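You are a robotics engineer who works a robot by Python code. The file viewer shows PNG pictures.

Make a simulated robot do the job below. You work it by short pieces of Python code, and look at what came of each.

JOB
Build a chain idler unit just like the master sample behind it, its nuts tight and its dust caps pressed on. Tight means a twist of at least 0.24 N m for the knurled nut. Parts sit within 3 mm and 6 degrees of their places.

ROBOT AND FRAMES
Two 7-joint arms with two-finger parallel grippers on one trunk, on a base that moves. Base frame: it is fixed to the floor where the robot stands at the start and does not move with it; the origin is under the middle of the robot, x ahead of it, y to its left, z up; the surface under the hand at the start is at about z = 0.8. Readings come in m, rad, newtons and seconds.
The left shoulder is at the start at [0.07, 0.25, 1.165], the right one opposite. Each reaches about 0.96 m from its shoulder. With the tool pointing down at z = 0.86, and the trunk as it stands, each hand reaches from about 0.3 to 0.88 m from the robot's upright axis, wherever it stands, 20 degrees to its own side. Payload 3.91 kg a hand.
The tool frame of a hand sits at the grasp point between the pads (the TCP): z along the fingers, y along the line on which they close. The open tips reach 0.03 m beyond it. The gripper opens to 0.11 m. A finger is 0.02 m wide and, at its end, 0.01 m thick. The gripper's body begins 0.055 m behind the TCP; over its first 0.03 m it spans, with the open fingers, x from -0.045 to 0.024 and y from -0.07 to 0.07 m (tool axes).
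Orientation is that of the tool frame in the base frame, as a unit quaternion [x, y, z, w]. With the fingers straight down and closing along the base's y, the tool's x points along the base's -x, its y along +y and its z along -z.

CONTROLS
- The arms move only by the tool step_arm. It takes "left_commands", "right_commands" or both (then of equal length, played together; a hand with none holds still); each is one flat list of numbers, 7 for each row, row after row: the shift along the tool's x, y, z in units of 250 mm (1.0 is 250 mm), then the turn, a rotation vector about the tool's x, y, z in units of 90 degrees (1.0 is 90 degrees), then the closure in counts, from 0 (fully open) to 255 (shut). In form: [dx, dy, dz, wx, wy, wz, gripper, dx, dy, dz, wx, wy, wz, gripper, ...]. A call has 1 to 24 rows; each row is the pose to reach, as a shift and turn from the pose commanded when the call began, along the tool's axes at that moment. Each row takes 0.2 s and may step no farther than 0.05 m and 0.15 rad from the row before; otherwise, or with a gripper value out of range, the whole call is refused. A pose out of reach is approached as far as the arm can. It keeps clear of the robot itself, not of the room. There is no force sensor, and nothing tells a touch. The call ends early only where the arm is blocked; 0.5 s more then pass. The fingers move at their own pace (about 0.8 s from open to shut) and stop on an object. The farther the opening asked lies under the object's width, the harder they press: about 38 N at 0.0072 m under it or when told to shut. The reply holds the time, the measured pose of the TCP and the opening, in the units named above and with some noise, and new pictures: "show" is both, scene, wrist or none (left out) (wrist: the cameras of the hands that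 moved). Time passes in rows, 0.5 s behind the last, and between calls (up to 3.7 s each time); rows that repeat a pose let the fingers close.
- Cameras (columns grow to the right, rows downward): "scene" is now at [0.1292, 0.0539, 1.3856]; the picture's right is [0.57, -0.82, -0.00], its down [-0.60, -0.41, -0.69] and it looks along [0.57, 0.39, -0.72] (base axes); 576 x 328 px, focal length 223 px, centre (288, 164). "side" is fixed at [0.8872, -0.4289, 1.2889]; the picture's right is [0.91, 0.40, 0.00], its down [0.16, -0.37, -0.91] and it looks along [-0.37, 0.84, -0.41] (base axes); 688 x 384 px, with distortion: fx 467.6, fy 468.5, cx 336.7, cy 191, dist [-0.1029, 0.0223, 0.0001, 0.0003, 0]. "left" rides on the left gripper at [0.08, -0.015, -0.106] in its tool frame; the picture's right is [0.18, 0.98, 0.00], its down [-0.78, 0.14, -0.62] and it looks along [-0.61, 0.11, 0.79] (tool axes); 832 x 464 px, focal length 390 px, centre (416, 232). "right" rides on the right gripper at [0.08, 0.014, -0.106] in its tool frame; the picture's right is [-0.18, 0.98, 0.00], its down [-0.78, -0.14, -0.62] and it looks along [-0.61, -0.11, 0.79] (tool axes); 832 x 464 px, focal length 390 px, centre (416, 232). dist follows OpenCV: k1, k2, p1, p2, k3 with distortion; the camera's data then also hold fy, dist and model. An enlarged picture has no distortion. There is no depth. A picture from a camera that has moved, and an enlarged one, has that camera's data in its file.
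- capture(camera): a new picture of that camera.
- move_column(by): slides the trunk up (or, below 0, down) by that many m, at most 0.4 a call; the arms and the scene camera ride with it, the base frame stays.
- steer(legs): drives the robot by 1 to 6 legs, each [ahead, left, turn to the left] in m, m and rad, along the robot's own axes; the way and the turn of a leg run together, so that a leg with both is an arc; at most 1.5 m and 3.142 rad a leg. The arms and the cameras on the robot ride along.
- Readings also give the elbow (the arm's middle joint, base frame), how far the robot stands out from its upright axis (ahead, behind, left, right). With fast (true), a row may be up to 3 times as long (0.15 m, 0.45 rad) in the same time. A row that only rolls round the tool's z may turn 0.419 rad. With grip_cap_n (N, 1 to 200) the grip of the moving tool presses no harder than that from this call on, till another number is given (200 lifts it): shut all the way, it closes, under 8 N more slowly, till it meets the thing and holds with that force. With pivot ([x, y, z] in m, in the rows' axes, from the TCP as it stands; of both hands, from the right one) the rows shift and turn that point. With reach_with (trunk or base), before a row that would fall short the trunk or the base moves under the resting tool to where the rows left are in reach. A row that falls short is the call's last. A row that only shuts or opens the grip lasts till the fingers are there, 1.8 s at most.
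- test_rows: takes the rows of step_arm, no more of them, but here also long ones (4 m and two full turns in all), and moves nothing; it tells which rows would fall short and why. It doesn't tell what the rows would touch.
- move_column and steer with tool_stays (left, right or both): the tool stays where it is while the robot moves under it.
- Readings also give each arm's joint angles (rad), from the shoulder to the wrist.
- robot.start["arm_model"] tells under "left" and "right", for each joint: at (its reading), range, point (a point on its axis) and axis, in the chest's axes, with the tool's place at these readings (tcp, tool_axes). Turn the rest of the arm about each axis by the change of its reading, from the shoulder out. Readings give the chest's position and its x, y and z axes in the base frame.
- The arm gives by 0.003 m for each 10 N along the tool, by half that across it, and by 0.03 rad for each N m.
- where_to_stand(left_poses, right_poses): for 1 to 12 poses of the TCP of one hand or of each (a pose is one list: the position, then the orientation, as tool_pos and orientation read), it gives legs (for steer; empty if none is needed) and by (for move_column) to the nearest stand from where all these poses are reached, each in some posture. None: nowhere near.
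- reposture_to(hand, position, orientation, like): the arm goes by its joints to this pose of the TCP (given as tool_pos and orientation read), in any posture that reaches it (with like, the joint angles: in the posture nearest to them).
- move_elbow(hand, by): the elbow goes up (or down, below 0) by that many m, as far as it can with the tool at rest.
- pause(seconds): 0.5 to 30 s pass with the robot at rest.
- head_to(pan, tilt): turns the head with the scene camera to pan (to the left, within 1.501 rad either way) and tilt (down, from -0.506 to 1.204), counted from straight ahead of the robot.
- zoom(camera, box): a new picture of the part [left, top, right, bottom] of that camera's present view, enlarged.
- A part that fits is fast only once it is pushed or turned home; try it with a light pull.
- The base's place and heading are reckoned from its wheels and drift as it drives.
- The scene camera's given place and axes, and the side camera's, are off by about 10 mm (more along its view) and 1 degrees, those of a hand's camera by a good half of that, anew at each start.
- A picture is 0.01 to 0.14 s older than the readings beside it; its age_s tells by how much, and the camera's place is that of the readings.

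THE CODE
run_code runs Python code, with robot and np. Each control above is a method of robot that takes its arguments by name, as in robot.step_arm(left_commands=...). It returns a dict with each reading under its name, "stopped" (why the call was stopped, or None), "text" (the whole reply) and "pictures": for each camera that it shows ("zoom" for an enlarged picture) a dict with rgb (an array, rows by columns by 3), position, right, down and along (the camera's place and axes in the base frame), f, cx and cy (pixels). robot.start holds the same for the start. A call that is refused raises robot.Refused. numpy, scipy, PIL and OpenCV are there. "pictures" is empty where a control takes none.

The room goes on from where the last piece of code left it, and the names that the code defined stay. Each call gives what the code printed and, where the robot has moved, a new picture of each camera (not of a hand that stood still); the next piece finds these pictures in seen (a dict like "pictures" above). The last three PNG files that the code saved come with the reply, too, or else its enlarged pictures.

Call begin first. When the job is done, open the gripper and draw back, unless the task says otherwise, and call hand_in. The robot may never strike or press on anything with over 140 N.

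Request:
begin()

```text
The code runs in /workdir/runs/start0.
t: 0.0
left_tool_pos: [0.4041, 0.4604, 1.1487]
left_orientation: [0.0, 1.0, -0.002, 0.0]
left_grip_width: 0.1101
left_joint angles: [0.106, 1.878, 0.201, 2.07, 1.988, -1.684, 0.539]
left_elbow: [0.0732, 0.6281, 1.2906]
right_tool_pos: [0.499, 0.0363, 1.1514]
right_orientation: [0.0, 1.0, 0.0, -0.002]
right_grip_width: 0.11
right_joint angles: [1.602, 0.171, -1.134, 1.689, -1.484, 2.004, -1.599]
right_elbow: [0.466, -0.3014, 1.188]
trunk travel left (down, up): [-0.6, 0.34]
robot x, y, heading: [-0.0016, 0.0001, -0.001]
stands out: [0.548, 0.29, 0.715, 0.369]
chest position: [0.0033, 0.0025, 1.164]
chest axes: [[1.0, 0.0, -0.0032], [0.0, 1.0, -0.0018], [0.0032, 0.0018, 1.0]]
head pan, tilt: [0.602, 0.806]
at 0 s; pictures: scene, right, left, side
```

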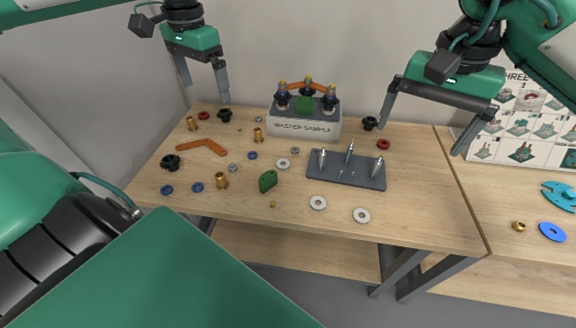

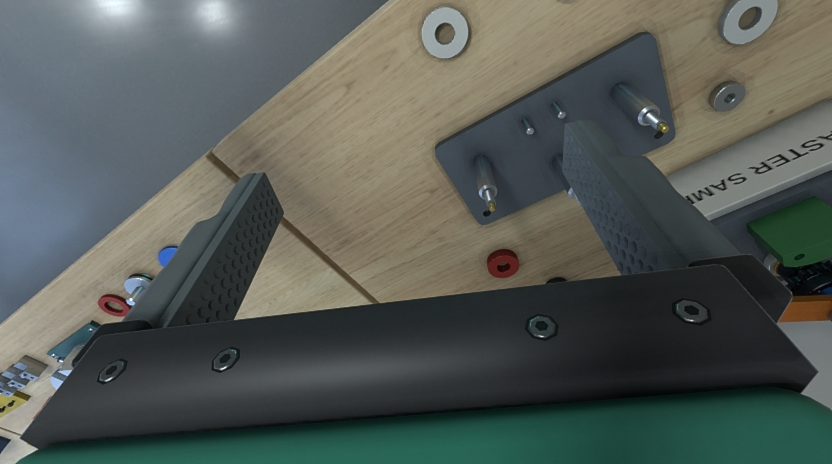

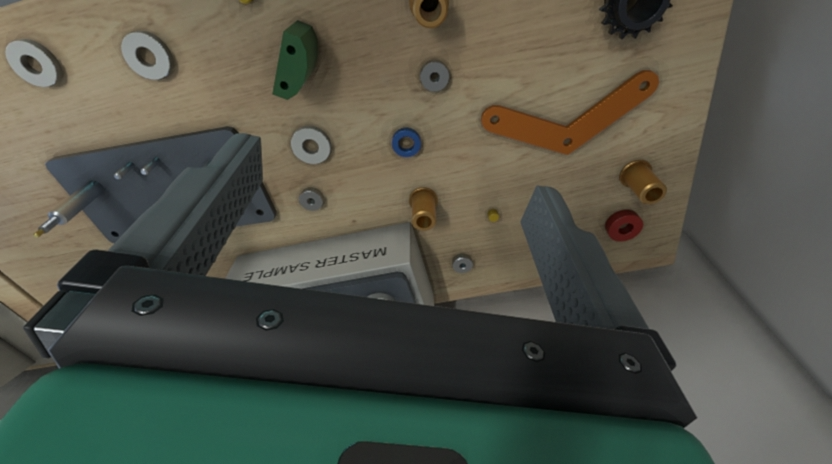

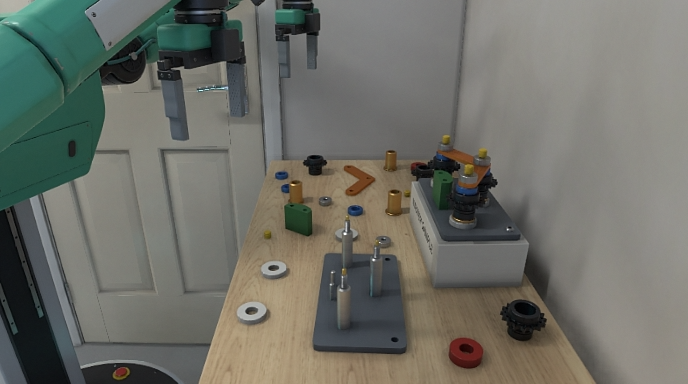

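```python
import numpy as np, cv2
from PIL import Image
print(robot.start.keys())
print(robot.start['arm_model'])
for k,v in robot.start['pictures'].items():
    print(k,{a:b for a,b in v.items() if a!='rgb'})
def save(p,name):
    Image.fromarray(p['rgb'] if isinstance(p,dict) else p).save(name)
r=robot.zoom(camera='side',box=[400,120,540,250]); save(r['pictures']['zoom'],'a.png'); print(r['pictures']['zoom']['rgb'].shape)
r=robot.zoom(camera='scene',box=[262,62,352,142]); save(r['pictures']['zoom'],'b.png')
r=robot.zoom(camera='scene',box=[145,90,305,220]); save(r['pictures']['zoom'],'c.png')
print(r['text'])
```

```text
dict_keys(['stopped', 'text', 't', 'left_tool_pos', 'left_orientation', 'left_grip_width', 'left_joint angles', 'left_elbow', 'right_tool_pos', 'right_orientation', 'right_grip_width', 'right_joint angles', 'right_elbow', 'trunk travel left (down, up)', 'robot x, y, heading', 'stands out', 'chest position', 'chest axes', 'head pan, tilt', 'pictures', 'arm_model'])
{'left': {'at': [0.10664, 1.87745, 0.20124, 2.07066, 1.98793, -1.68354, 0.53896], 'range': [[-1.15192, 2.96706], [-0.40143, 2.56563], [-2.56563, 2.56563], [0.03491, 2.51327], [-2.86234, 2.86234], [-2.00713, 2.00713], [-3.00197, 3.00197]], 'point': [[0.0663, 0.1723, 0.0009], [0.0663, 0.2479, 0.001], [0.0623, 0.3622, 0.0372], [0.0721, 0.6278, 0.1276], [0.1816, 0.5836, 0.1495], [0.396, 0.4552, 0.1786], [0.3963, 0.4554, 0.1236]], 'axis': [[0.0, -1.0, -0.0018], [0.994, -0.0002, 0.1096], [0.0331, -0.9528, -0.3018], [0.301, 0.2974, -0.9061], [-0.8523, 0.5101, -0.1157], [-0.513, -0.8584, -0.005], [-0.0053, -0.0026, 1.0]], 'slides': [False, False, False, False, False, False, False], 'tcp': [0.397, 0.4557, -0.0114], 'tool_axes': [[-1.0, -0.0002, -0.0053], [-0.0002, 1.0, 0.0026], [0.0053, 0.0026, -1.0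]]}, 'right': {'at': [1.60204, 0.17157, -1.13516, 1.68913, -1.48405, 2.00329, -1.59855], 'range': [[-1.15192, 2.96706], [-0.40143, 2.56563], [-2.56563, 2.56563], [0.03491, 2.51327], [-2.86234, 2.86234], [-2.00713, 2.00713], [-3.00197, 3.00197]], 'point': [[0.0663, -0.1765, 0.0002], [0.0663, -0.2521, 0.0001], [0.1845, -0.2726, 0.0041], [0.463, -0.3025, 0.0221], [0.4856, -0.1965, 0.0737], [0.4913, 0.0316, 0.1798], [0.4916, 0.0317, 0.1248]], 'axis': [[0.0, -1.0, -0.0018], [0.0344, 0.0018, -0.9994], [0.9847, -0.1707, 0.0335], [-0.1031, -0.4174, 0.9028], [0.0228, 0.9065, 0.4217], [-0.9996, 0.0277, -0.0053], [0.0054, 0.0027, -1.0]], 'slides': [False, False, False, False, False, False, False], 'tcp': [0.4924, 0.0321, -0.0102], 'tool_axes': [[-1.0, -0.0001, -0.0054], [-0.0001, 1.0, 0.0027], [0.0054, 0.0027, -1.0]]}}
scene {'position': array([0.1292, 0.0539, 1.3856]), 'right': array([ 5.668e-01, -8.239e-01, -3.000e-04]), 'down': array([-0.597 , -0.4105, -0.6893]), 'along': array([ 0.5677,  0.3909, -0.7245]), 'f': 222.9, 'cx': 288.0, 'cy': 164.0, 'age_s': 0.052}
right {'position': array([0.4201, 0.0529, 1.2573]), 'right': array([ 0.1792,  0.9838, -0.0014]), 'down': array([ 0.7753, -0.1403,  0.6159]), 'along': array([ 0.6057, -0.1115, -0.7879]), 'f': 390.4, 'cx': 416.0, 'cy': 232.0, 'age_s': 0.025}
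left {'position': array([0.3249, 0.4464, 1.256 ]), 'right': array([-1.779e-01,  9.841e-01, -9.000e-04]), 'down': array([0.7768, 0.141 , 0.6137]), 'along': array([ 0.6041,  0.1085, -0.7895]), 'f': 390.4, 'cx': 416.0, 'cy': 232.0, 'age_s': 0.029}
side {'position': array([ 0.8872, -0.4289,  1.2889]), 'right': array([0.9144, 0.4049, 0.    ]), 'down': array([ 0.1647, -0.3719, -0.9136]), 'along': array([-0.3699,  0.8353, -0.4067]), 'f': 467.6, 'cx': 336.7, 'cy': 191.0, 'fy': 468.5, 'dist': array([-1.029e-01,  2.230e-02,  1.000e-04,  3.000e-04,  0.000e+00]), 'model': 'radial', 'age_s': 0.072}
(382, 688, 3)
2.52 times; it has an f, cx and cy of its own
at 0 s; pictures: a.png, b.png, c.png
```

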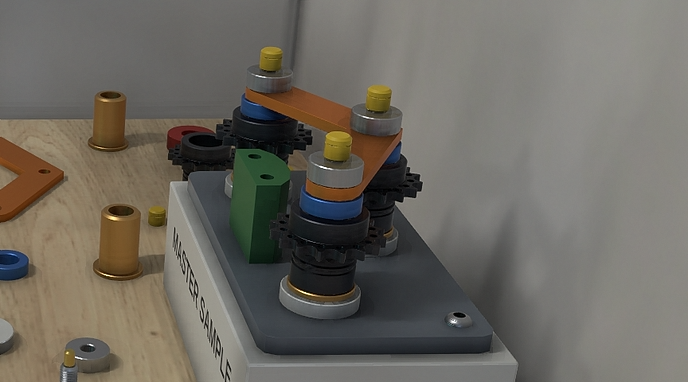

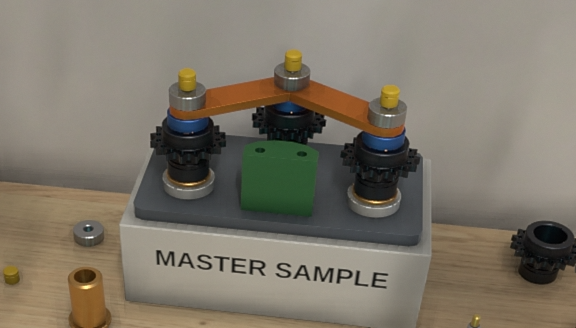

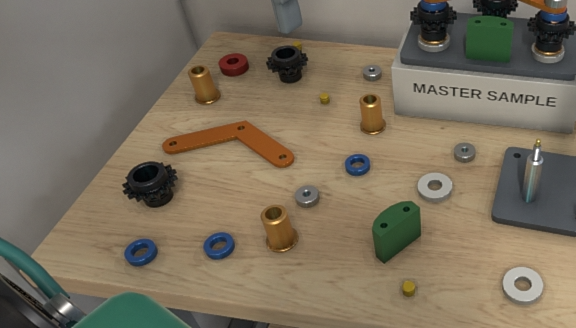

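```python
r=robot.zoom(camera='side',box=[430,130,510,240]); save(r['pictures']['zoom'],'a.png'); print(r['text'])
r=robot.zoom(camera='side',box=[290,200,430,360]); save(r['pictures']['zoom'],'b.png')
r=robot.zoom(camera='side',box=[250,140,440,250]); save(r['pictures']['zoom'],'c.png')
print(r['text'])
```

```text
3.43 times; it has an f, cx and cy of its own
3.46 times; it has an f, cx and cy of its own
at 0 s; pictures: a.png, b.png, c.png
```

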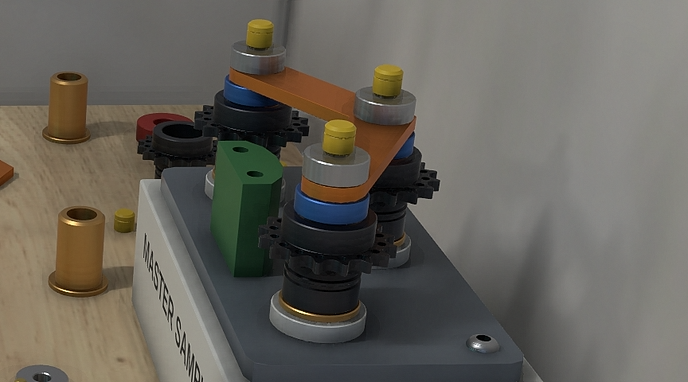

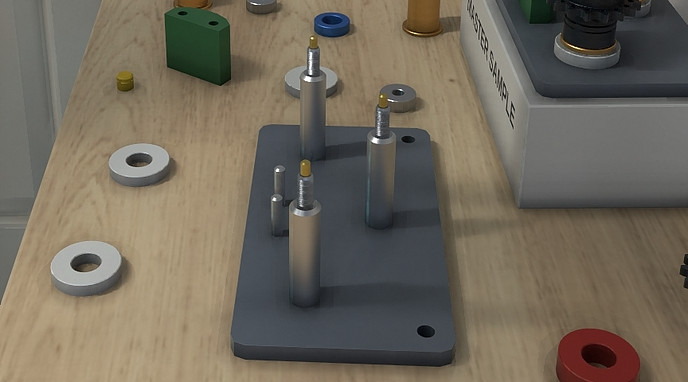

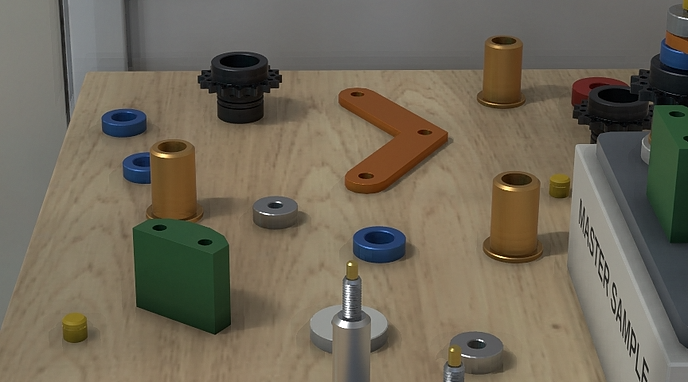

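```python
r=robot.zoom(camera='scene',box=[295,110,405,230]); save(r['pictures']['zoom'],'a.png'); print(r['text'])
r=robot.zoom(camera='right',box=[420,20,700,240]); save(r['pictures']['zoom'],'b.png')
r=robot.zoom(camera='scene',box=[455,60,576,250]); save(r['pictures']['zoom'],'c.png')
print(r['text'])
```

```text
2.73 times; it has an f, cx and cy of its own
1.73 times; it has an f, cx and cy of its own
at 0 s; pictures: a.png, b.png, c.png
```

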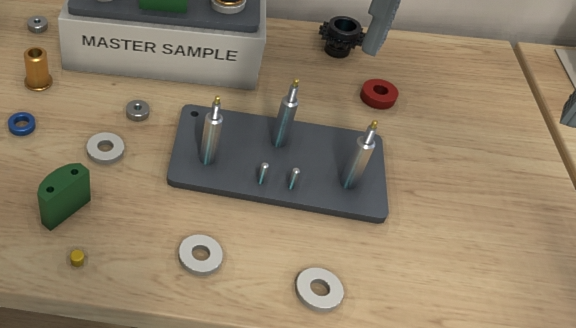

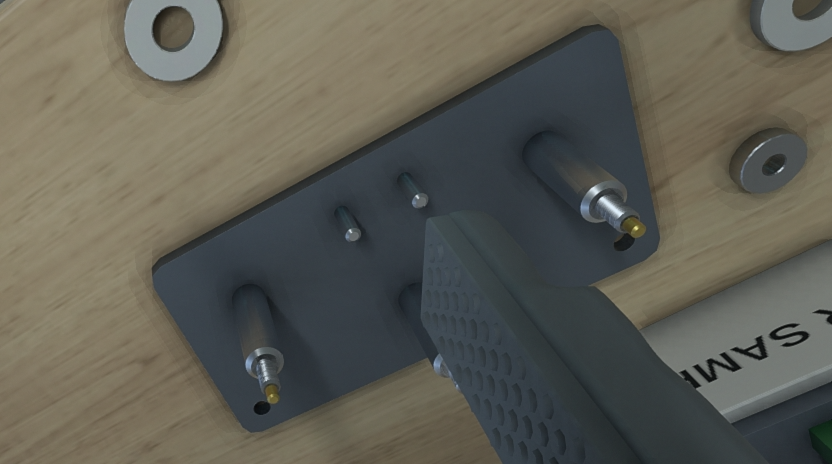

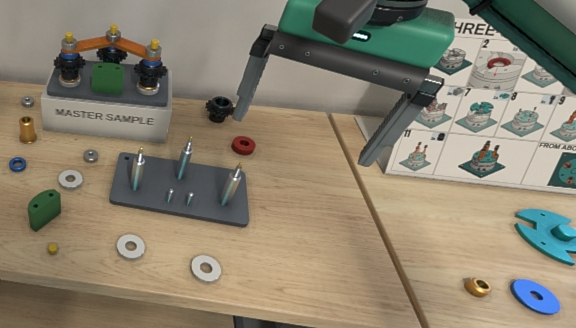

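```python
from scipy.spatial.transform import Rotation as Rot
np.set_printoptions(precision=4,suppress=True,linewidth=160)
def ray(p,u,v):
    if 'dist' in p:
        K=np.array([[p['f'],0,p['cx']],[0,p.get('fy',p['f']),p['cy']],[0,0,1]])
        x,y=cv2.undistortPoints(np.array([[[u,v]]],float),K,np.array(p['dist']))[0,0]
    else:
        x=(u-p['cx'])/p['f']; y=(v-p['cy'])/p.get('fy',p['f'])
    d=np.array(p['along'])+x*np.array(p['right'])+y*np.array(p['down'])
    return np.array(p['position']),d/np.linalg.norm(d)
def onz(p,u,v,z):
    o,d=ray(p,u,v); return o+d*(z-o[2])/d[2]
def tri(rays):
    A=np.zeros((3,3));b=np.zeros(3)
    for o,d in rays:
        M=np.eye(3)-np.outer(d,d);A+=M;b+=M@o
    x=np.linalg.solve(A,b)
    return x,[np.linalg.norm(np.cross(x-o,d)) for o,d in rays]
P0=robot.start['pictures']
sc,ri,le,si=P0['scene'],P0['right'],P0['left'],P0['side']
print('washer R',tri([ray(sc,362,214),ray(ri,445,32),ray(le,32,63),ray(si,252,310)]))
print('washer M',tri([ray(sc,318,202),ray(le,145,55),ray(si,274,268)]))
print('washer L',tri([ray(sc,283,163),ray(ri,750,19),ray(le,311,145)]))
print('nut',tri([ray(sc,295,150),ray(ri,729,97),ray(le,311,200),ray(si,384,240)]))
print('tip R',tri([ray(ri,492,208),ray(le,37,234),ray(si,344,270)]))
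print('tip L',tri([ray(ri,663,129),ray(si,348,217)]))
for n,(u,v) in dict(sp1=(170,160),bl1=(167,189),bl2=(198,186),bush1=(222,185),nut1=(233,167),bl3=(252,155),bush2=(258,141),bush3=(193,128),red=(204,115),sp2=(225,116),nut3=(258,119),cap1=(240,130),cap2=(273,204),green=(268,188),sp3=(370,126),red2=(384,144),br=(207,141),tFL=(128,203),tFR=(487,254),tBR=(433,126),tBL=(190,102),mFL=(268,133),mFR=(339,143)).items():
    print(n,onz(sc,u,v,0.805))
```

```text
washer R (array([0.5158, 0.0662, 0.8184]), [np.float64(0.012540914290329226), np.float64(0.007354145326264649), np.float64(0.007302295702512288), np.float64(0.0066479983040524755)])
washer M (array([0.4868, 0.188 , 0.8173]), [np.float64(0.009620022422151795), np.float64(0.008590754847564375), np.float64(0.0057862663723394405)])
washer L (array([0.5465, 0.3606, 0.8364]), [np.float64(0.006928317657468564), np.float64(0.004860397542586706), np.float64(0.004153289011685626)])
nut (array([0.6357, 0.367 , 0.8193]), [np.float64(0.011478509283503474), np.float64(0.006128018818513307), np.float64(0.009126232695610066), np.float64(0.008641052168834817)])
tip R (array([0.6651, 0.0865, 0.917 ]), [np.float64(0.0029900043109852893), np.float64(0.005993286999688532), np.float64(0.004888901756281076)])
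tip L (array([0.6074, 0.2524, 0.911 ]), [np.float64(4.042601350880765e-05), np.float64(4.042601350872535e-05)])
sp1 [0.3562 0.7344 0.805 ]
bl1 [0.269  0.6276 0.805 ]
bl2 [0.3343 0.5544 0.805 ]
bush1 [0.382  0.4924 0.805 ]
nut1 [0.4614 0.5197 0.805 ]
bl3 [0.5461 0.5044 0.805 ]
bush2 [0.6207 0.5375 0.805 ]
bush3 [0.5294 0.8195 0.805 ]
red [0.6211 0.8562 0.805 ]
sp2 [0.6696 0.7718 0.805 ]
nut3 [0.7362 0.6339 0.805 ]
cap1 [0.6324 0.6454 0.805 ]
cap2 [0.4184 0.309  0.805 ]
green [0.4582 0.3597 0.805 ]
sp3 [0.9689 0.2048 0.805 ]
red2 [0.8873 0.1178 0.805 ]
br [0.5054 0.7051 0.805 ]
tFL [0.168  0.6796 0.805 ]
tFR [ 0.6112 -0.2415  0.805 ]
tBR [ 1.1219 -0.0179  0.805 ]
tBL [0.6574 0.9993 0.805 ]
mFL [0.6833 0.536  0.805 ]
mFR [0.7925 0.2661 0.805 ]
at 0 s; pictures: none, as the robot has not moved
```

```python
import time
t0=time.time()
L=[]
for i in range(6):
    r=robot.pause(seconds=0.5); L.append(list(r['left_tool_pos'])+list(r['left_orientation'])+list(r['right_tool_pos'])+list(r['right_orientation']))
print(time.time()-t0)
print(np.array(L)); print(r['text'])
r=robot.capture(camera='left'); print(r.keys(), r['text'])
r=robot.head_to(pan=0.45,tilt=1.2); save(r['pictures']['scene'],'a.png')
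```

```text
1.6642510890960693
[[ 0.4038  0.4603  1.1485  0.      1.     -0.002   0.      0.4985  0.0365  1.1516  0.      1.      0.     -0.002 ]
 [ 0.4038  0.4603  1.1486  0.      1.     -0.002   0.      0.4986  0.0364  1.1515  0.      1.      0.     -0.002 ]
 [ 0.4038  0.4603  1.1486  0.      1.     -0.002   0.      0.4986  0.0364  1.1515  0.      1.      0.     -0.002 ]
 [ 0.4038  0.4603  1.1486  0.      1.     -0.002   0.      0.4986  0.0364  1.1515  0.      1.      0.     -0.002 ]
 [ 0.4038  0.4603  1.1486  0.      1.     -0.002   0.      0.4986  0.0364  1.1515  0.      1.      0.     -0.002 ]
 [ 0.4038  0.4603  1.1486  0.      1.     -0.002   0.      0.4986  0.0364  1.1515  0.      1.      0.     -0.002 ]]
t: 3.1
left_tool_pos: [0.4038, 0.4603, 1.1486]
left_orientation: [0.0, 1.0, -0.002, 0.0]
left_grip_width: 0.1101
left_joint angles: [0.106, 1.876, 0.201, 2.07, 1.988, -1.684, 0.539]
left_elbow: [0.0732, 0.6281, 1.2906]
right_tool_pos: [0.4986, 0.0364, 1.1515]
right_orientation: [0.0, 1.0, 0.0, -0.002]
right_grip_width: 0.11
right_joint angles: [1.602, 0.171, -1.134, 1.689, -1.482, 2.004, -1.597]
right_elbow: [0.466, -0.3014, 1.188]
trunk travel left (down, up): [-0.6, 0.34]
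robot x, y, heading: [-0.0016, 0.0001, -0.001]
stands out: [0.548, 0.29, 0.715, 0.369]
chest position: [0.0033, 0.0025, 1.164]
chest axes: [[1.0, 0.0, -0.0032], [0.0, 1.0, -0.0018], [0.0032, 0.0018, 1.0]]
head pan, tilt: [0.602, 0.806]
dict_keys(['stopped', 'text', 'taken', 'pictures']) taken
at 4 s; pictures: scene, side, a.png
```

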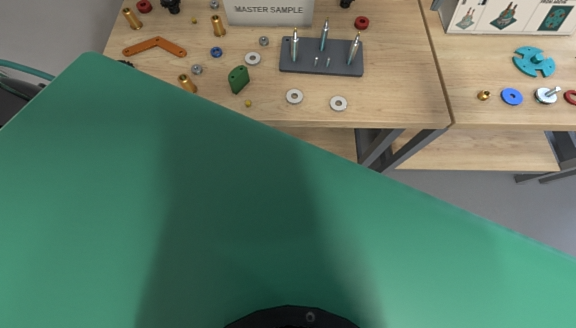

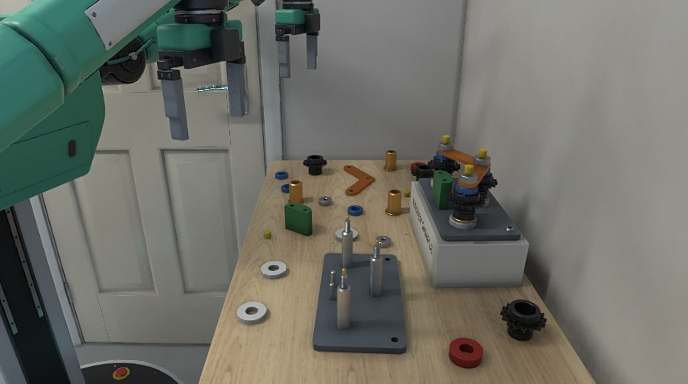

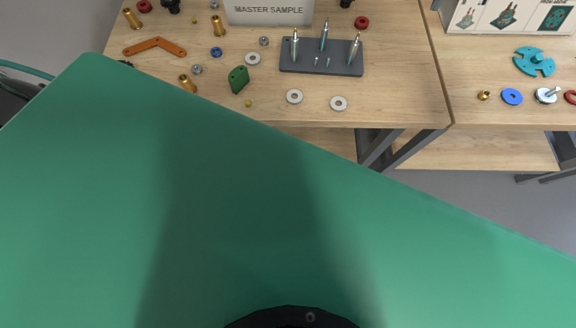

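```python
th=0.45
def ds(p): return np.array([p[0]*np.cos(th)+p[1]*np.sin(th),-p[0]*np.sin(th)+p[1]*np.cos(th)]+list(p[2:]))
print('door foot',ds(onz(si,170,362,0)))
print('left wall foot', ds(onz(le,800,370,0)),ds(onz(le,700,250,0)))
for n,(u,v) in dict(FL=(270,160),BL=(440,160),F=(200,383),B=(590,383)).items(): print(n,ds(onz(si,u,v,0.8)))
for n,(u,v) in dict(sp3=(521,335),red=(466,358),plFR=(314,351),plBR=(406,353),sp2=(426,181),bush3=(391,169),bl1=(282,177)).items(): print(n,ds(onz(si,u,v,0.8)))
r=robot.steer(legs=[[0,0,0.45]]); print(r['text'])
r=robot.head_to(pan=0.1,tilt=0.8)
```

```text
door foot [0.0258 0.5571 0.    ]
left wall foot [2.9476 1.8115 0.    ] [1.8404 1.128  0.    ]
FL [0.4544 0.5625 0.8   ]
BL [0.9701 0.5461 0.8   ]
F [ 0.4421 -0.3074  0.8   ]
B [ 0.9744 -0.3318  0.8   ]
sp3 [ 0.915  -0.2292  0.8   ]
red [ 0.8157 -0.2723  0.8   ]
plFR [ 0.5964 -0.2483  0.8   ]
plBR [ 0.7305 -0.2575  0.8   ]
sp2 [0.8928 0.384  0.8   ]
bush3 [0.8101 0.4757 0.8   ]
bl1 [0.5009 0.4253 0.8   ]
t: 7.9
left_tool_pos: [0.3308, 0.5148, 1.1481]
left_orientation: [-0.074, 0.997, -0.001, -0.001]
left_grip_width: 0.1101
left_joint angles: [0.106, 1.876, 0.201, 2.07, 1.988, -1.684, 0.539]
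left_elbow: [-0.0198, 0.6356, 1.2915]
right_tool_pos: [0.4888, 0.1109, 1.1506]
right_orientation: [-0.075, 0.997, -0.001, -0.002]
right_grip_width: 0.11
right_joint angles: [1.602, 0.171, -1.134, 1.689, -1.482, 2.004, -1.597]
right_elbow: [0.5049, -0.2264, 1.1856]
trunk travel left (down, up): [-0.6, 0.34]
robot x, y, heading: [-0.0003, -0.0015, 0.145]
stands out: [0.548, 0.29, 0.715, 0.368]
chest position: [0.003, 0.003, 1.164]
chest axes: [[0.9888, 0.1493, -0.0032], [-0.1493, 0.9888, -0.0018], [0.0029, 0.0022, 1.0]]
head pan, tilt: [0.452, 1.199]
stopped in leg 1: the robot was blocked (the scanner: something stands in an arm's way); the commanded pose is now the measured one
at 9 s; pictures: scene, right, left, side
```

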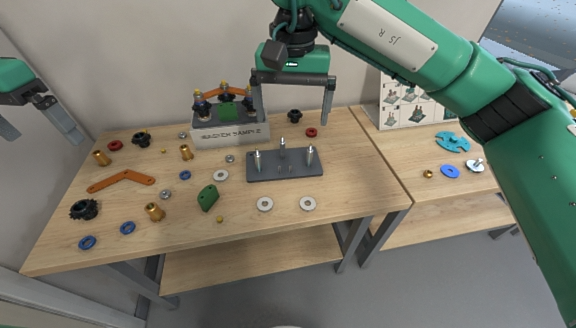

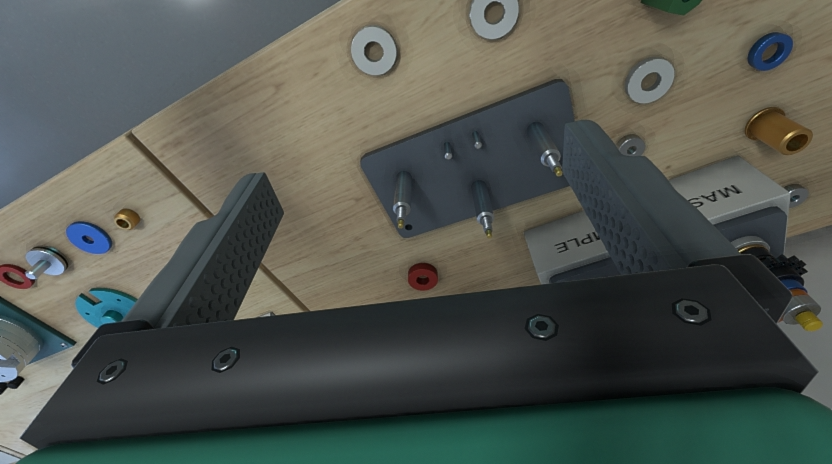

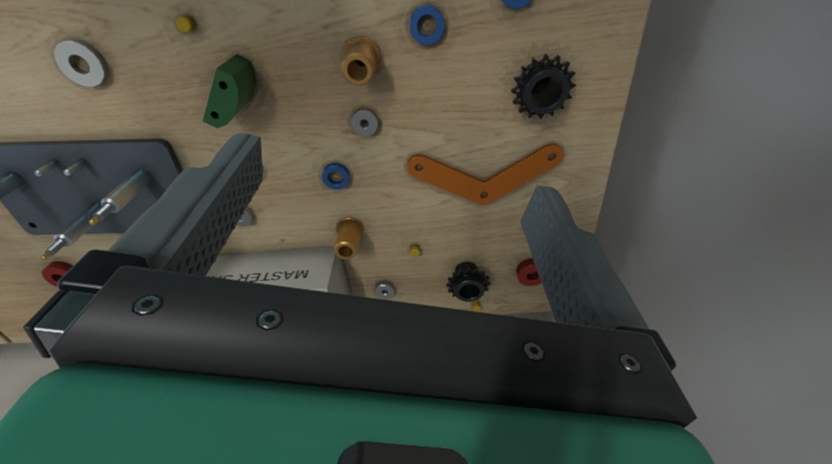

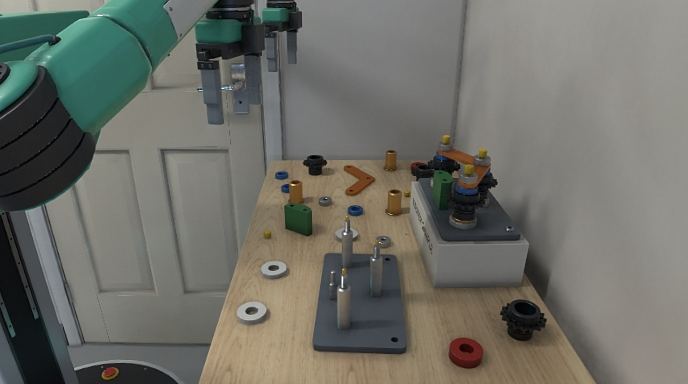

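```python
S1=dict(seen)
r=robot.head_to(pan=1.0,tilt=0.75); sA=r['pictures']['scene']; save(cv2.resize(sA['rgb'],None,fx=2,fy=2,interpolation=cv2.INTER_CUBIC),'a.png')
r=robot.head_to(pan=1.3,tilt=1.15); sB=r['pictures']['scene']; save(cv2.resize(sB['rgb'],None,fx=2,fy=2,interpolation=cv2.INTER_CUBIC),'b.png')
r=robot.zoom(camera='side',box=[0,230,280,384]); sZ=r['pictures']['zoom']; save(sZ,'c.png')
```

```text
at 12 s; pictures: scene, side, a.png, b.png, c.png
```

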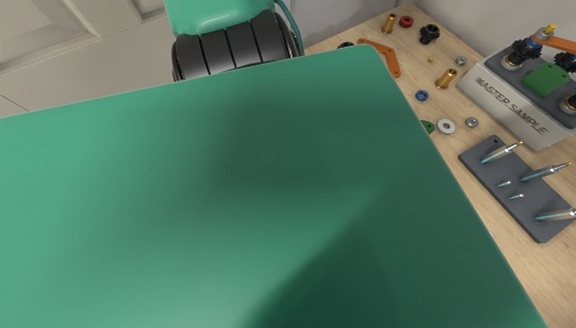

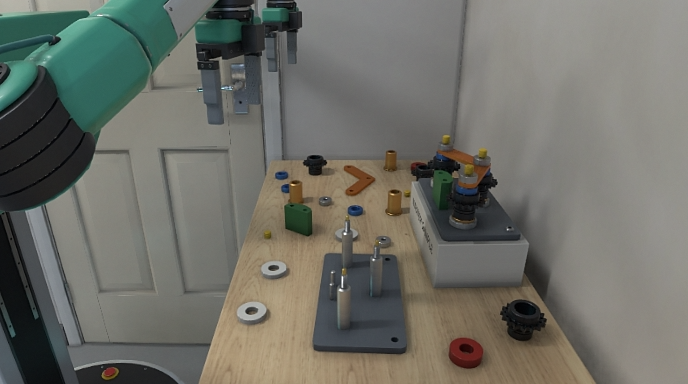

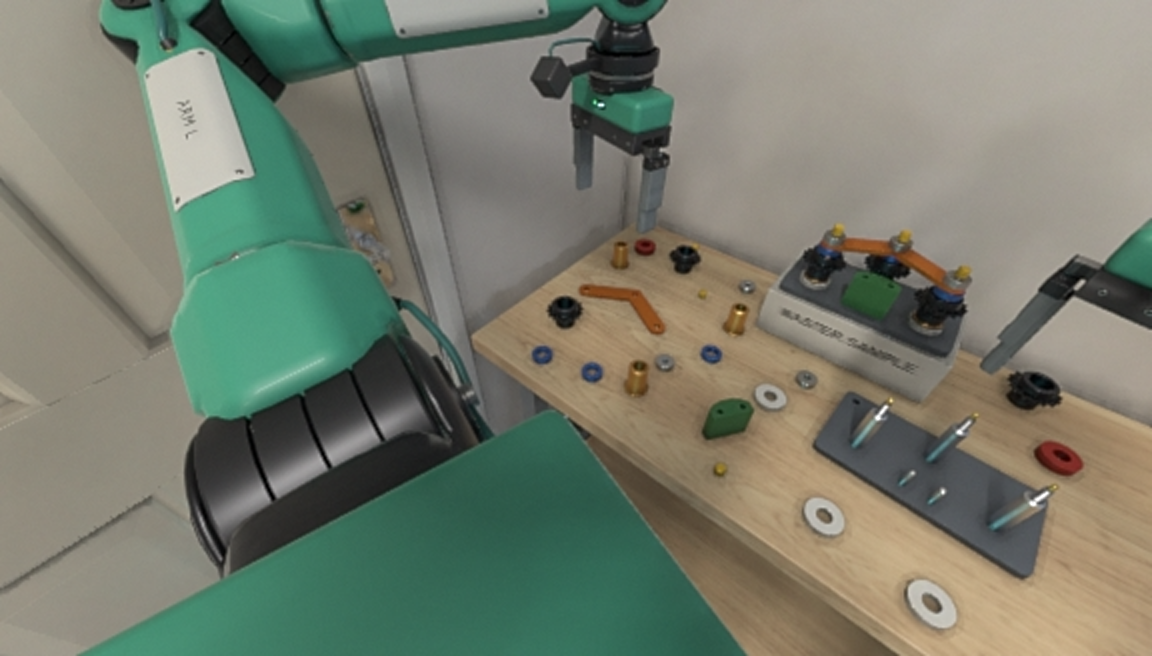

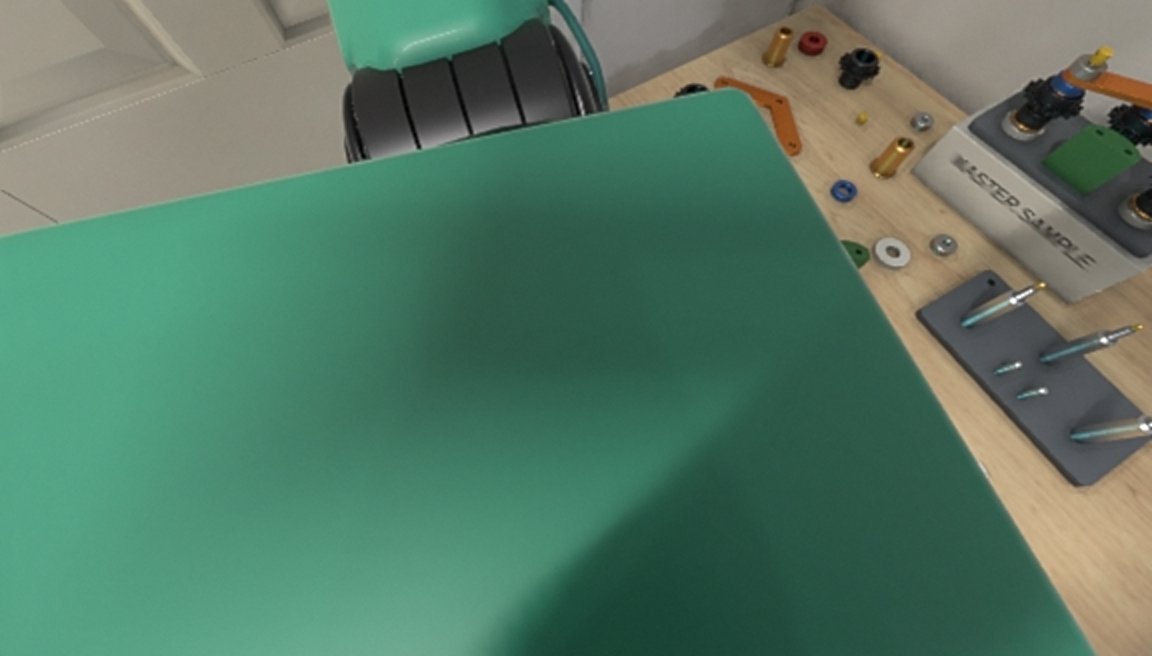

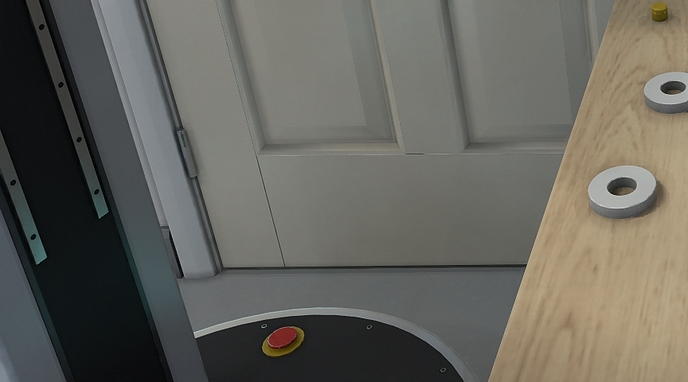

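```python
print('door foot',ds(onz(sZ,230,268,0)),ds(onz(sZ,510,266,0)))
print('handle',[ds(x) if i==0 else x for i,x in enumerate(tri([ray(S1['side'],238,87),ray(sA,362/2,243/2)]))])
print('corner',[ds(x) if i==0 else x for i,x in enumerate(tri([ray(S1['side'],457,130),ray(sA,625/2,190/2)]))])
AM=robot.start['arm_model']
def fk(hand,q):
    m=AM[hand]; R=np.eye(3); t=np.zeros(3); pts=[]
    for i in range(7):
        p=np.array(m['point'][i]); a=np.array(m['axis'][i]); a/=np.linalg.norm(a)
        pts.append(R@p+t)
        Ri=Rot.from_rotvec(a*(q[i]-m['at'][i])).as_matrix()
        t=R@(p-Ri@p)+t; R=R@Ri
    return R@np.array(m['tcp'])+t, R@np.array(m['tool_axes']).T, np.array(pts)
def state():
    return robot.pause(seconds=0.5)
r=robot.head_to(pan=0.4,tilt=0.8)
def fkw(hand,q,r):
    C=np.array(r['chest axes']).T; c=np.array(r['chest position'])
    p,R,pts=fk(hand,q); return C@p+c,C@R,pts@C.T+c
for h in ['left','right']:
    p,R,pts=fkw(h,r[h+'_joint angles'],r); print(p,r[h+'_tool_pos'],Rot.from_matrix(R).as_quat(),r[h+'_orientation'],pts[3],r[h+'_elbow'])
```

```text
door foot [-0.3436  0.6644  0.    ] [0.134  0.6534 0.    ]
handle [array([0.36  , 0.6795, 1.0072]), [np.float64(0.009561317152776643), np.float64(0.009561317152776637)]]
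corner [array([1.0445, 0.6527, 0.8596]), [np.float64(0.0029740723606815735), np.float64(0.0029740723606816984)]]
[0.3275 0.513  1.15  ] [0.3308, 0.5149, 1.1481] [-0.0752  0.9972 -0.0003  0.0005] [-0.074, 0.997, -0.001, -0.001] [-0.019   0.635   1.2897] [-0.0163, 0.636, 1.2897]
[0.4846 0.1083 1.1526] [0.4888, 0.1109, 1.1506] [-0.0748  0.9972  0.0007  0.0002] [-0.075, 0.997, -0.001, -0.002] [ 0.506  -0.2267  1.1852] [0.5049, -0.2264, 1.1856]
at 14 s; pictures: scene, side
```

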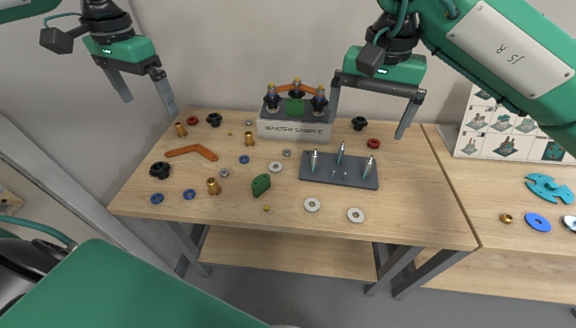

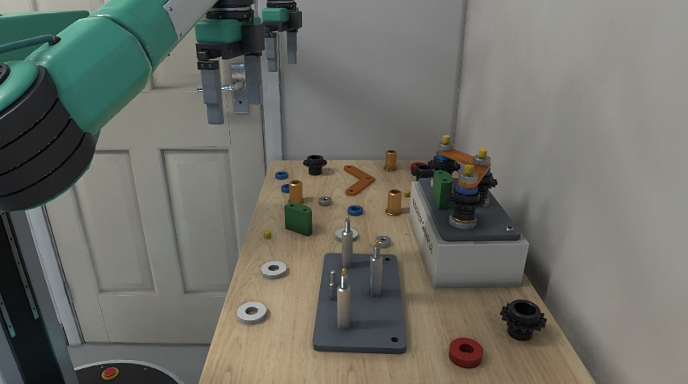

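```python
r=robot.steer(legs=[[0.024,-0.076,0]]); print(r['text'])
if r['stopped'] is None:
    r=robot.steer(legs=[[0.1145,0.036,0]]); print(r['text'])
print(ds(r['robot x, y, heading'][:2]),ds(r['left_elbow']))
```

```text
t: 15.3
left_tool_pos: [0.3662, 0.4425, 1.149]
left_orientation: [-0.075, 0.997, -0.002, -0.001]
left_grip_width: 0.1101
left_joint angles: [0.108, 1.874, 0.199, 2.07, 1.988, -1.686, 0.538]
left_elbow: [0.0158, 0.5602, 1.2881]
right_tool_pos: [0.5226, 0.0398, 1.1513]
right_orientation: [-0.075, 0.997, -0.002, -0.002]
right_grip_width: 0.11
right_joint angles: [1.602, 0.169, -1.136, 1.689, -1.482, 2.004, -1.597]
right_elbow: [0.5412, -0.3, 1.1879]
trunk travel left (down, up): [-0.6, 0.34]
robot x, y, heading: [0.0343, -0.0718, 0.151]
stands out: [0.548, 0.29, 0.716, 0.367]
chest position: [0.0362, -0.0697, 1.1652]
chest axes: [[0.9887, 0.1496, -0.003], [-0.1496, 0.9887, -0.0024], [0.0026, 0.0029, 1.0]]
head pan, tilt: [0.401, 0.799]
t: 17.0
left_tool_pos: [0.4735, 0.4935, 1.1483]
left_orientation: [-0.074, 0.997, -0.001, -0.002]
left_grip_width: 0.1101
left_joint angles: [0.105, 1.878, 0.201, 2.07, 1.99, -1.684, 0.538]
left_elbow: [0.1232, 0.6114, 1.2891]
right_tool_pos: [0.6307, 0.089, 1.1486]
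right_orientation: [-0.074, 0.997, -0.001, -0.003]
right_grip_width: 0.11
right_joint angles: [1.602, 0.171, -1.136, 1.688, -1.484, 2.004, -1.599]
right_elbow: [0.6489, -0.2493, 1.1838]
trunk travel left (down, up): [-0.6, 0.34]
robot x, y, heading: [0.1409, -0.0212, 0.146]
stands out: [0.549, 0.29, 0.715, 0.368]
chest position: [0.1457, -0.0186, 1.1646]
chest axes: [[0.9889, 0.1484, -0.0042], [-0.1484, 0.9889, -0.0021], [0.0039, 0.0027, 1.0]]
head pan, tilt: [0.401, 0.799]
[ 0.1177 -0.0804] [0.3769 0.4969 1.2891]
at 17 s; pictures: scene, right, left, side
```

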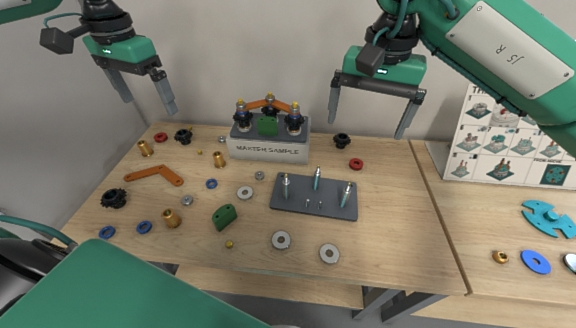

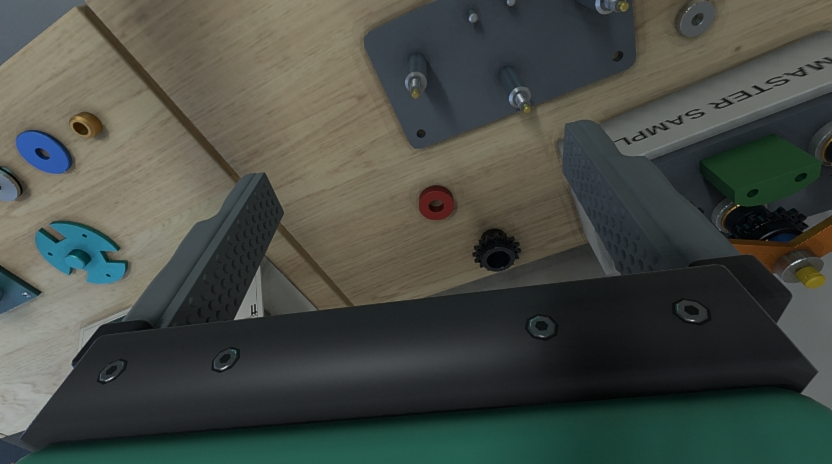

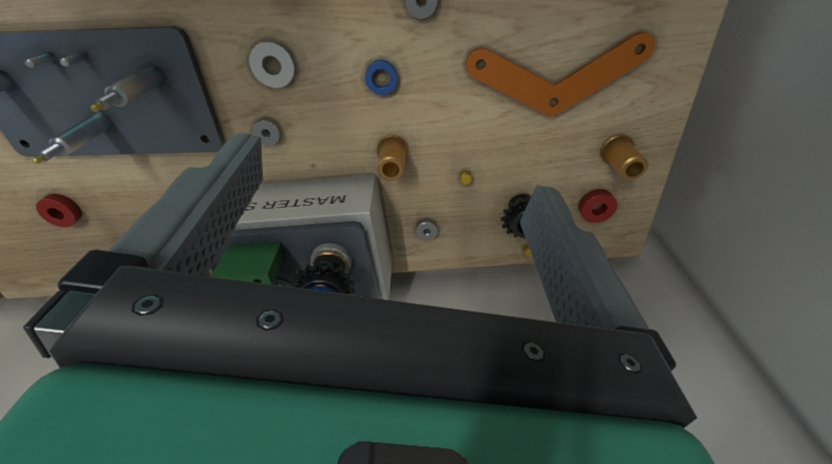

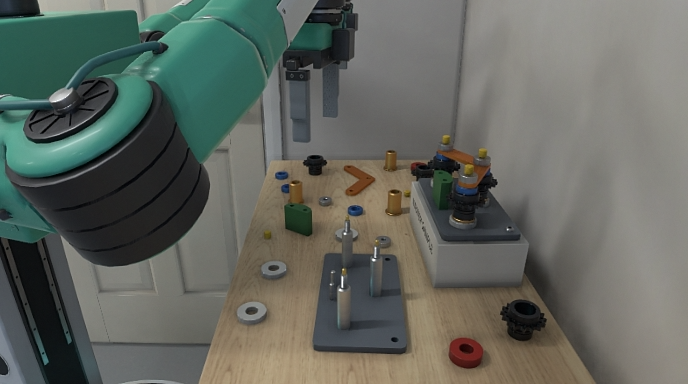

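```python
import pickle, os
RT=Rot.from_euler('z',th).as_matrix()   # table -> base
def toT(p): return RT.T@np.array(p,float)
def toB(p): return RT@np.array(p,float)
def camT(p):
    q=dict(p)
    for k in ['position','right','down','along']: q[k]=toT(p[k])
    return q
RD=np.diag([-1.,1,-1])
def Rdown(yaw_deg=0,pitch_deg=0,roll_deg=0):
    # yaw about world z; pitch about tool y; roll about tool x
    return Rot.from_euler('z',yaw_deg,degrees=True).as_matrix()@RD@Rot.from_euler('yx',[pitch_deg,roll_deg],degrees=True).as_matrix()
def meas(r,h):
    return toT(r[h+'_tool_pos']), RT.T@Rot.from_quat(r[h+'_orientation']).as_matrix()
def yawof(R): return np.degrees(np.arctan2(-R[1,0],-R[0,0]))
LAST=[state()]
CMD={h:meas(LAST[0],h) for h in ['left','right']}
GR={'left':0,'right':0}
def w2c(w): return float(np.clip(255*(1-w/0.11),0,255))
def rows_for(h,poses,grips):
    p0,R0=CMD[h]; out=[]
    for (p,R),g in zip(poses,grips):
        out+=list(R0.T@(p-p0)/0.25)+list(Rot.from_matrix(R0.T@R).as_rotvec()/(np.pi/2))+[g]
    return [float(x) for x in out]
def send(h,poses,grips=None,**kw):
    if grips is None: grips=[GR[h]]*len(poses)
    i=0
    while i<len(poses):
        n=1
        while n<24 and i+n<len(poses) and Rot.from_matrix(CMD[h][1].T@poses[i+n][1]).magnitude()<2.9: n+=1
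        r=robot.step_arm(**{h+'_commands':rows_for(h,poses[i:i+n],grips[i:i+n])},**kw)
        LAST[0]=r; GR[h]=grips[i+n-1]
        if r['stopped'] is not None or 'short' in r['text']:
            print('!!',r['stopped'],r['text'][-400:]); CMD[h]=meas(r,h); raise RuntimeError('stopped')
        CMD[h]=(np.array(poses[i+n-1][0]),np.array(poses[i+n-1][1])); i+=n
    return r
def interp(a,b,step=0.03,rstep=0.12):
    (p0,R0),(p1,R1)=a,b
    w=Rot.from_matrix(R0.T@R1).as_rotvec()
    n=max(1,int(np.ceil(max(np.linalg.norm(p1-p0)/step,np.linalg.norm(w)/rstep))))
    return [(p0+(p1-p0)*k/n,R0@Rot.from_rotvec(w*k/n).as_matrix()) for k in range(1,n+1)]
def move(h,p=None,R=None,step=0.03,rstep=0.12,grip=None,hold=1,**kw):
    p=CMD[h][0] if p is None else np.array(p,float); R=CMD[h][1] if R is None else R
    ps=interp(CMD[h],(p,R),step,rstep); ps+= [ps[-1]]*hold
    return send(h,ps,[GR[h] if grip is None else grip]*len(ps),**kw)
def status(h='left',r=None):
    r=r or LAST[0]; p,R=meas(r,h)
    e=np.degrees(Rot.from_matrix(R@CMD[h][1].T).as_rotvec())
    print(h,'pos',p,'yaw %.1f'%yawof(R),'err mm',((p-CMD[h][0])*1000).round(2),'deg',e.round(2),'w',r[h+'_grip_width'],'elb',toT(r[h+'_elbow']).round(3),'q',np.array(r[h+'_joint angles']).round(2))
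def test(h,p,R):
    ps=interp(CMD[h],(np.array(p,float),R),0.2,0.6)
    r=robot.test_rows(**{h+'_commands':rows_for(h,ps,[GR[h]]*len(ps))}); return r
status('left');status('right')
r=test('right',[0.33,-0.60,1.10],Rdown(-60)); print(r)
```

```text
left pos [0.6399 0.238  1.1486] yaw -17.3 err mm [0. 0. 0.] deg [0. 0. 0.] w 0.1101 elb [0.377 0.497 1.289] q [ 0.11  1.88  0.2   2.07  1.99 -1.68  0.54]
right pos [ 0.6057 -0.194   1.151 ] yaw -17.3 err mm [0. 0. 0.] deg [0. 0. 0.] w 0.11 elb [ 0.474 -0.503  1.189] q [ 1.6   0.17 -1.13  1.69 -1.48  2.   -1.6 ]
{'stopped': None, 'text': 'every row is in reach', 'every row is in reach': '', 'pictures': {}}
at 18 s; pictures: scene, side
```

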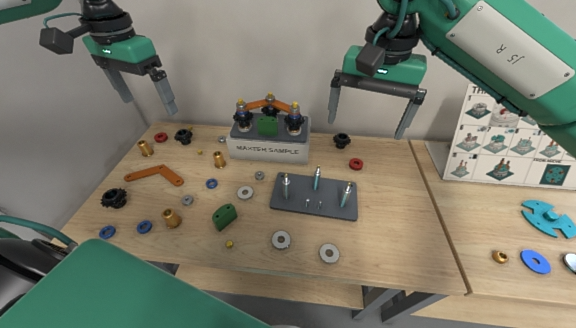

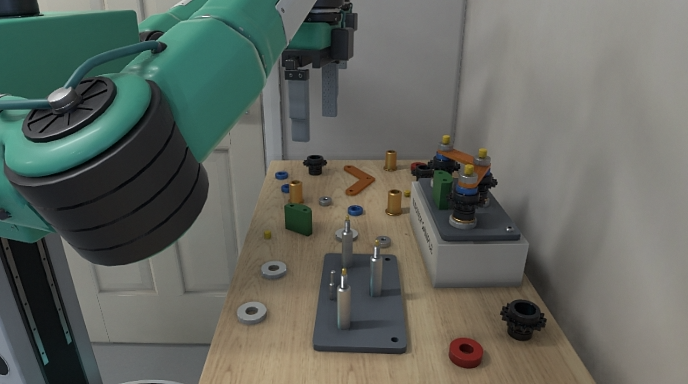

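```python
r=robot.head_to(pan=-1.1,tilt=0.35); save(cv2.resize(r['pictures']['scene']['rgb'],None,fx=1.5,fy=1.5),'a.png')
r=robot.head_to(pan=-1.5,tilt=0.5); save(cv2.resize(r['pictures']['scene']['rgb'],None,fx=1.5,fy=1.5),'b.png')
r=robot.head_to(pan=0.3,tilt=0.85)
```

```text
at 23 s; pictures: scene, side, a.png, b.png
```

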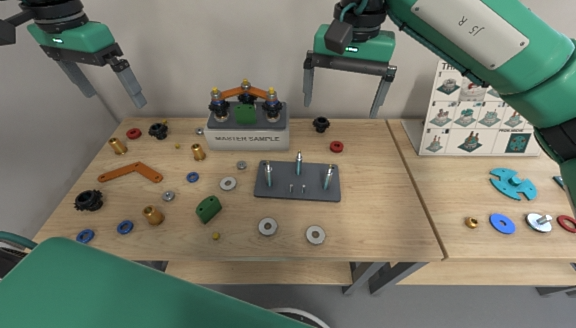

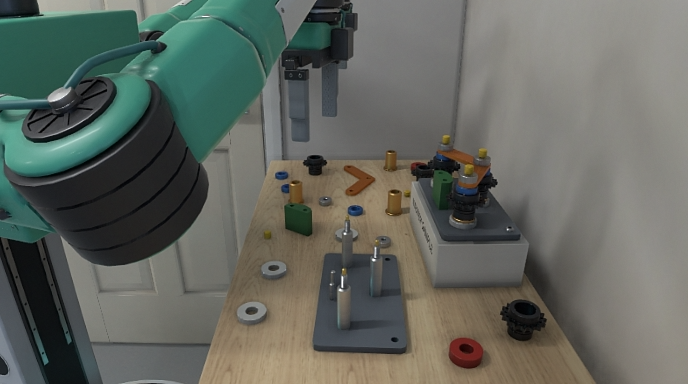

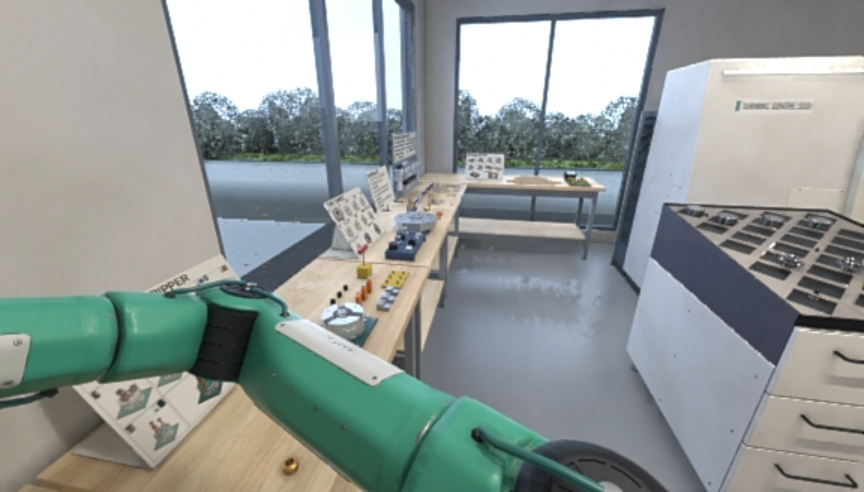

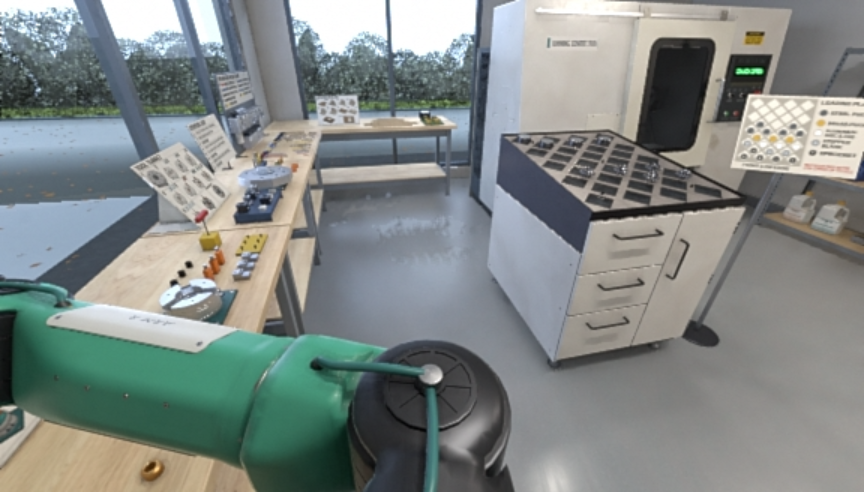

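```python
print(test('right',[0.30,-0.75,1.15],Rdown(-70))['text'])
move('right',[0.48,-0.55,1.15],Rdown(-45)); status('right')
move('right',[0.30,-0.75,1.15],Rdown(-70)); status('right')
print(test('left',[0.60,-0.05,1.08],Rdown(-17))['text'])
move('left',[0.62,0.10,1.12]); status()
move('left',[0.62,-0.10,1.08],Rdown(-10)); status()
```

```text
right hand would fall short: row 4 (row 4: joint 6 at its end (1 is at the shoulder); short by 0.087 m and 0.14 rad; another posture of the arm reaches the last pose; with reach_with the robot looks for a place from which the rows are in reach)
right pos [ 0.4788 -0.5545  1.1495] yaw -44.7 err mm [-1.25 -4.55 -0.5 ] deg [ 0.12 -0.23  0.33] w 0.11 elb [ 0.171 -0.728  1.221] q [ 1.87  1.14 -1.45  1.98 -1.29  1.87 -1.78]
!! None e shoulder); short by 0.009 m and 0.017 rad)
right joints allow a turn about the tool's z of: [4.887, -1.047]
trunk travel left (down, up): [-0.6, 0.34]
robot x, y, heading: [0.1408, -0.0213, 0.146]
stands out: [0.459, 0.29, 0.713, 0.718]
chest position: [0.1429, -0.0219, 1.1654]
chest axes: [[0.9889, 0.1485, -0.0021], [-0.1485, 0.9889, 0.0001], [0.0021, 0.0002, 1.0]]
head pan, tilt: [0.298, 0.85]
Traceback (most recent call last):
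  File "code12", line 4, in <module>
    move('right',[0.30,-0.75,1.15],Rdown(-70)); status('right')
    ~~~~^^^^^^^^^^^^^^^^^^^^^^^^^^^^^^^^^^^^^^
  File "code10", line 46, in move
    return send(h,ps,[GR[h] if grip is None else grip]*len(ps),**kw)
  File "code10", line 35, in send
    print('!!',r['stopped'],r['text'][-400:]); CMD[h]=meas(r,h); raise RuntimeError('stopped')
                                                                 ^^^^^^^^^^^^^^^^^^^^^^^^^^^^^
RuntimeError: stopped
at 29 s; pictures: scene, right, side
```

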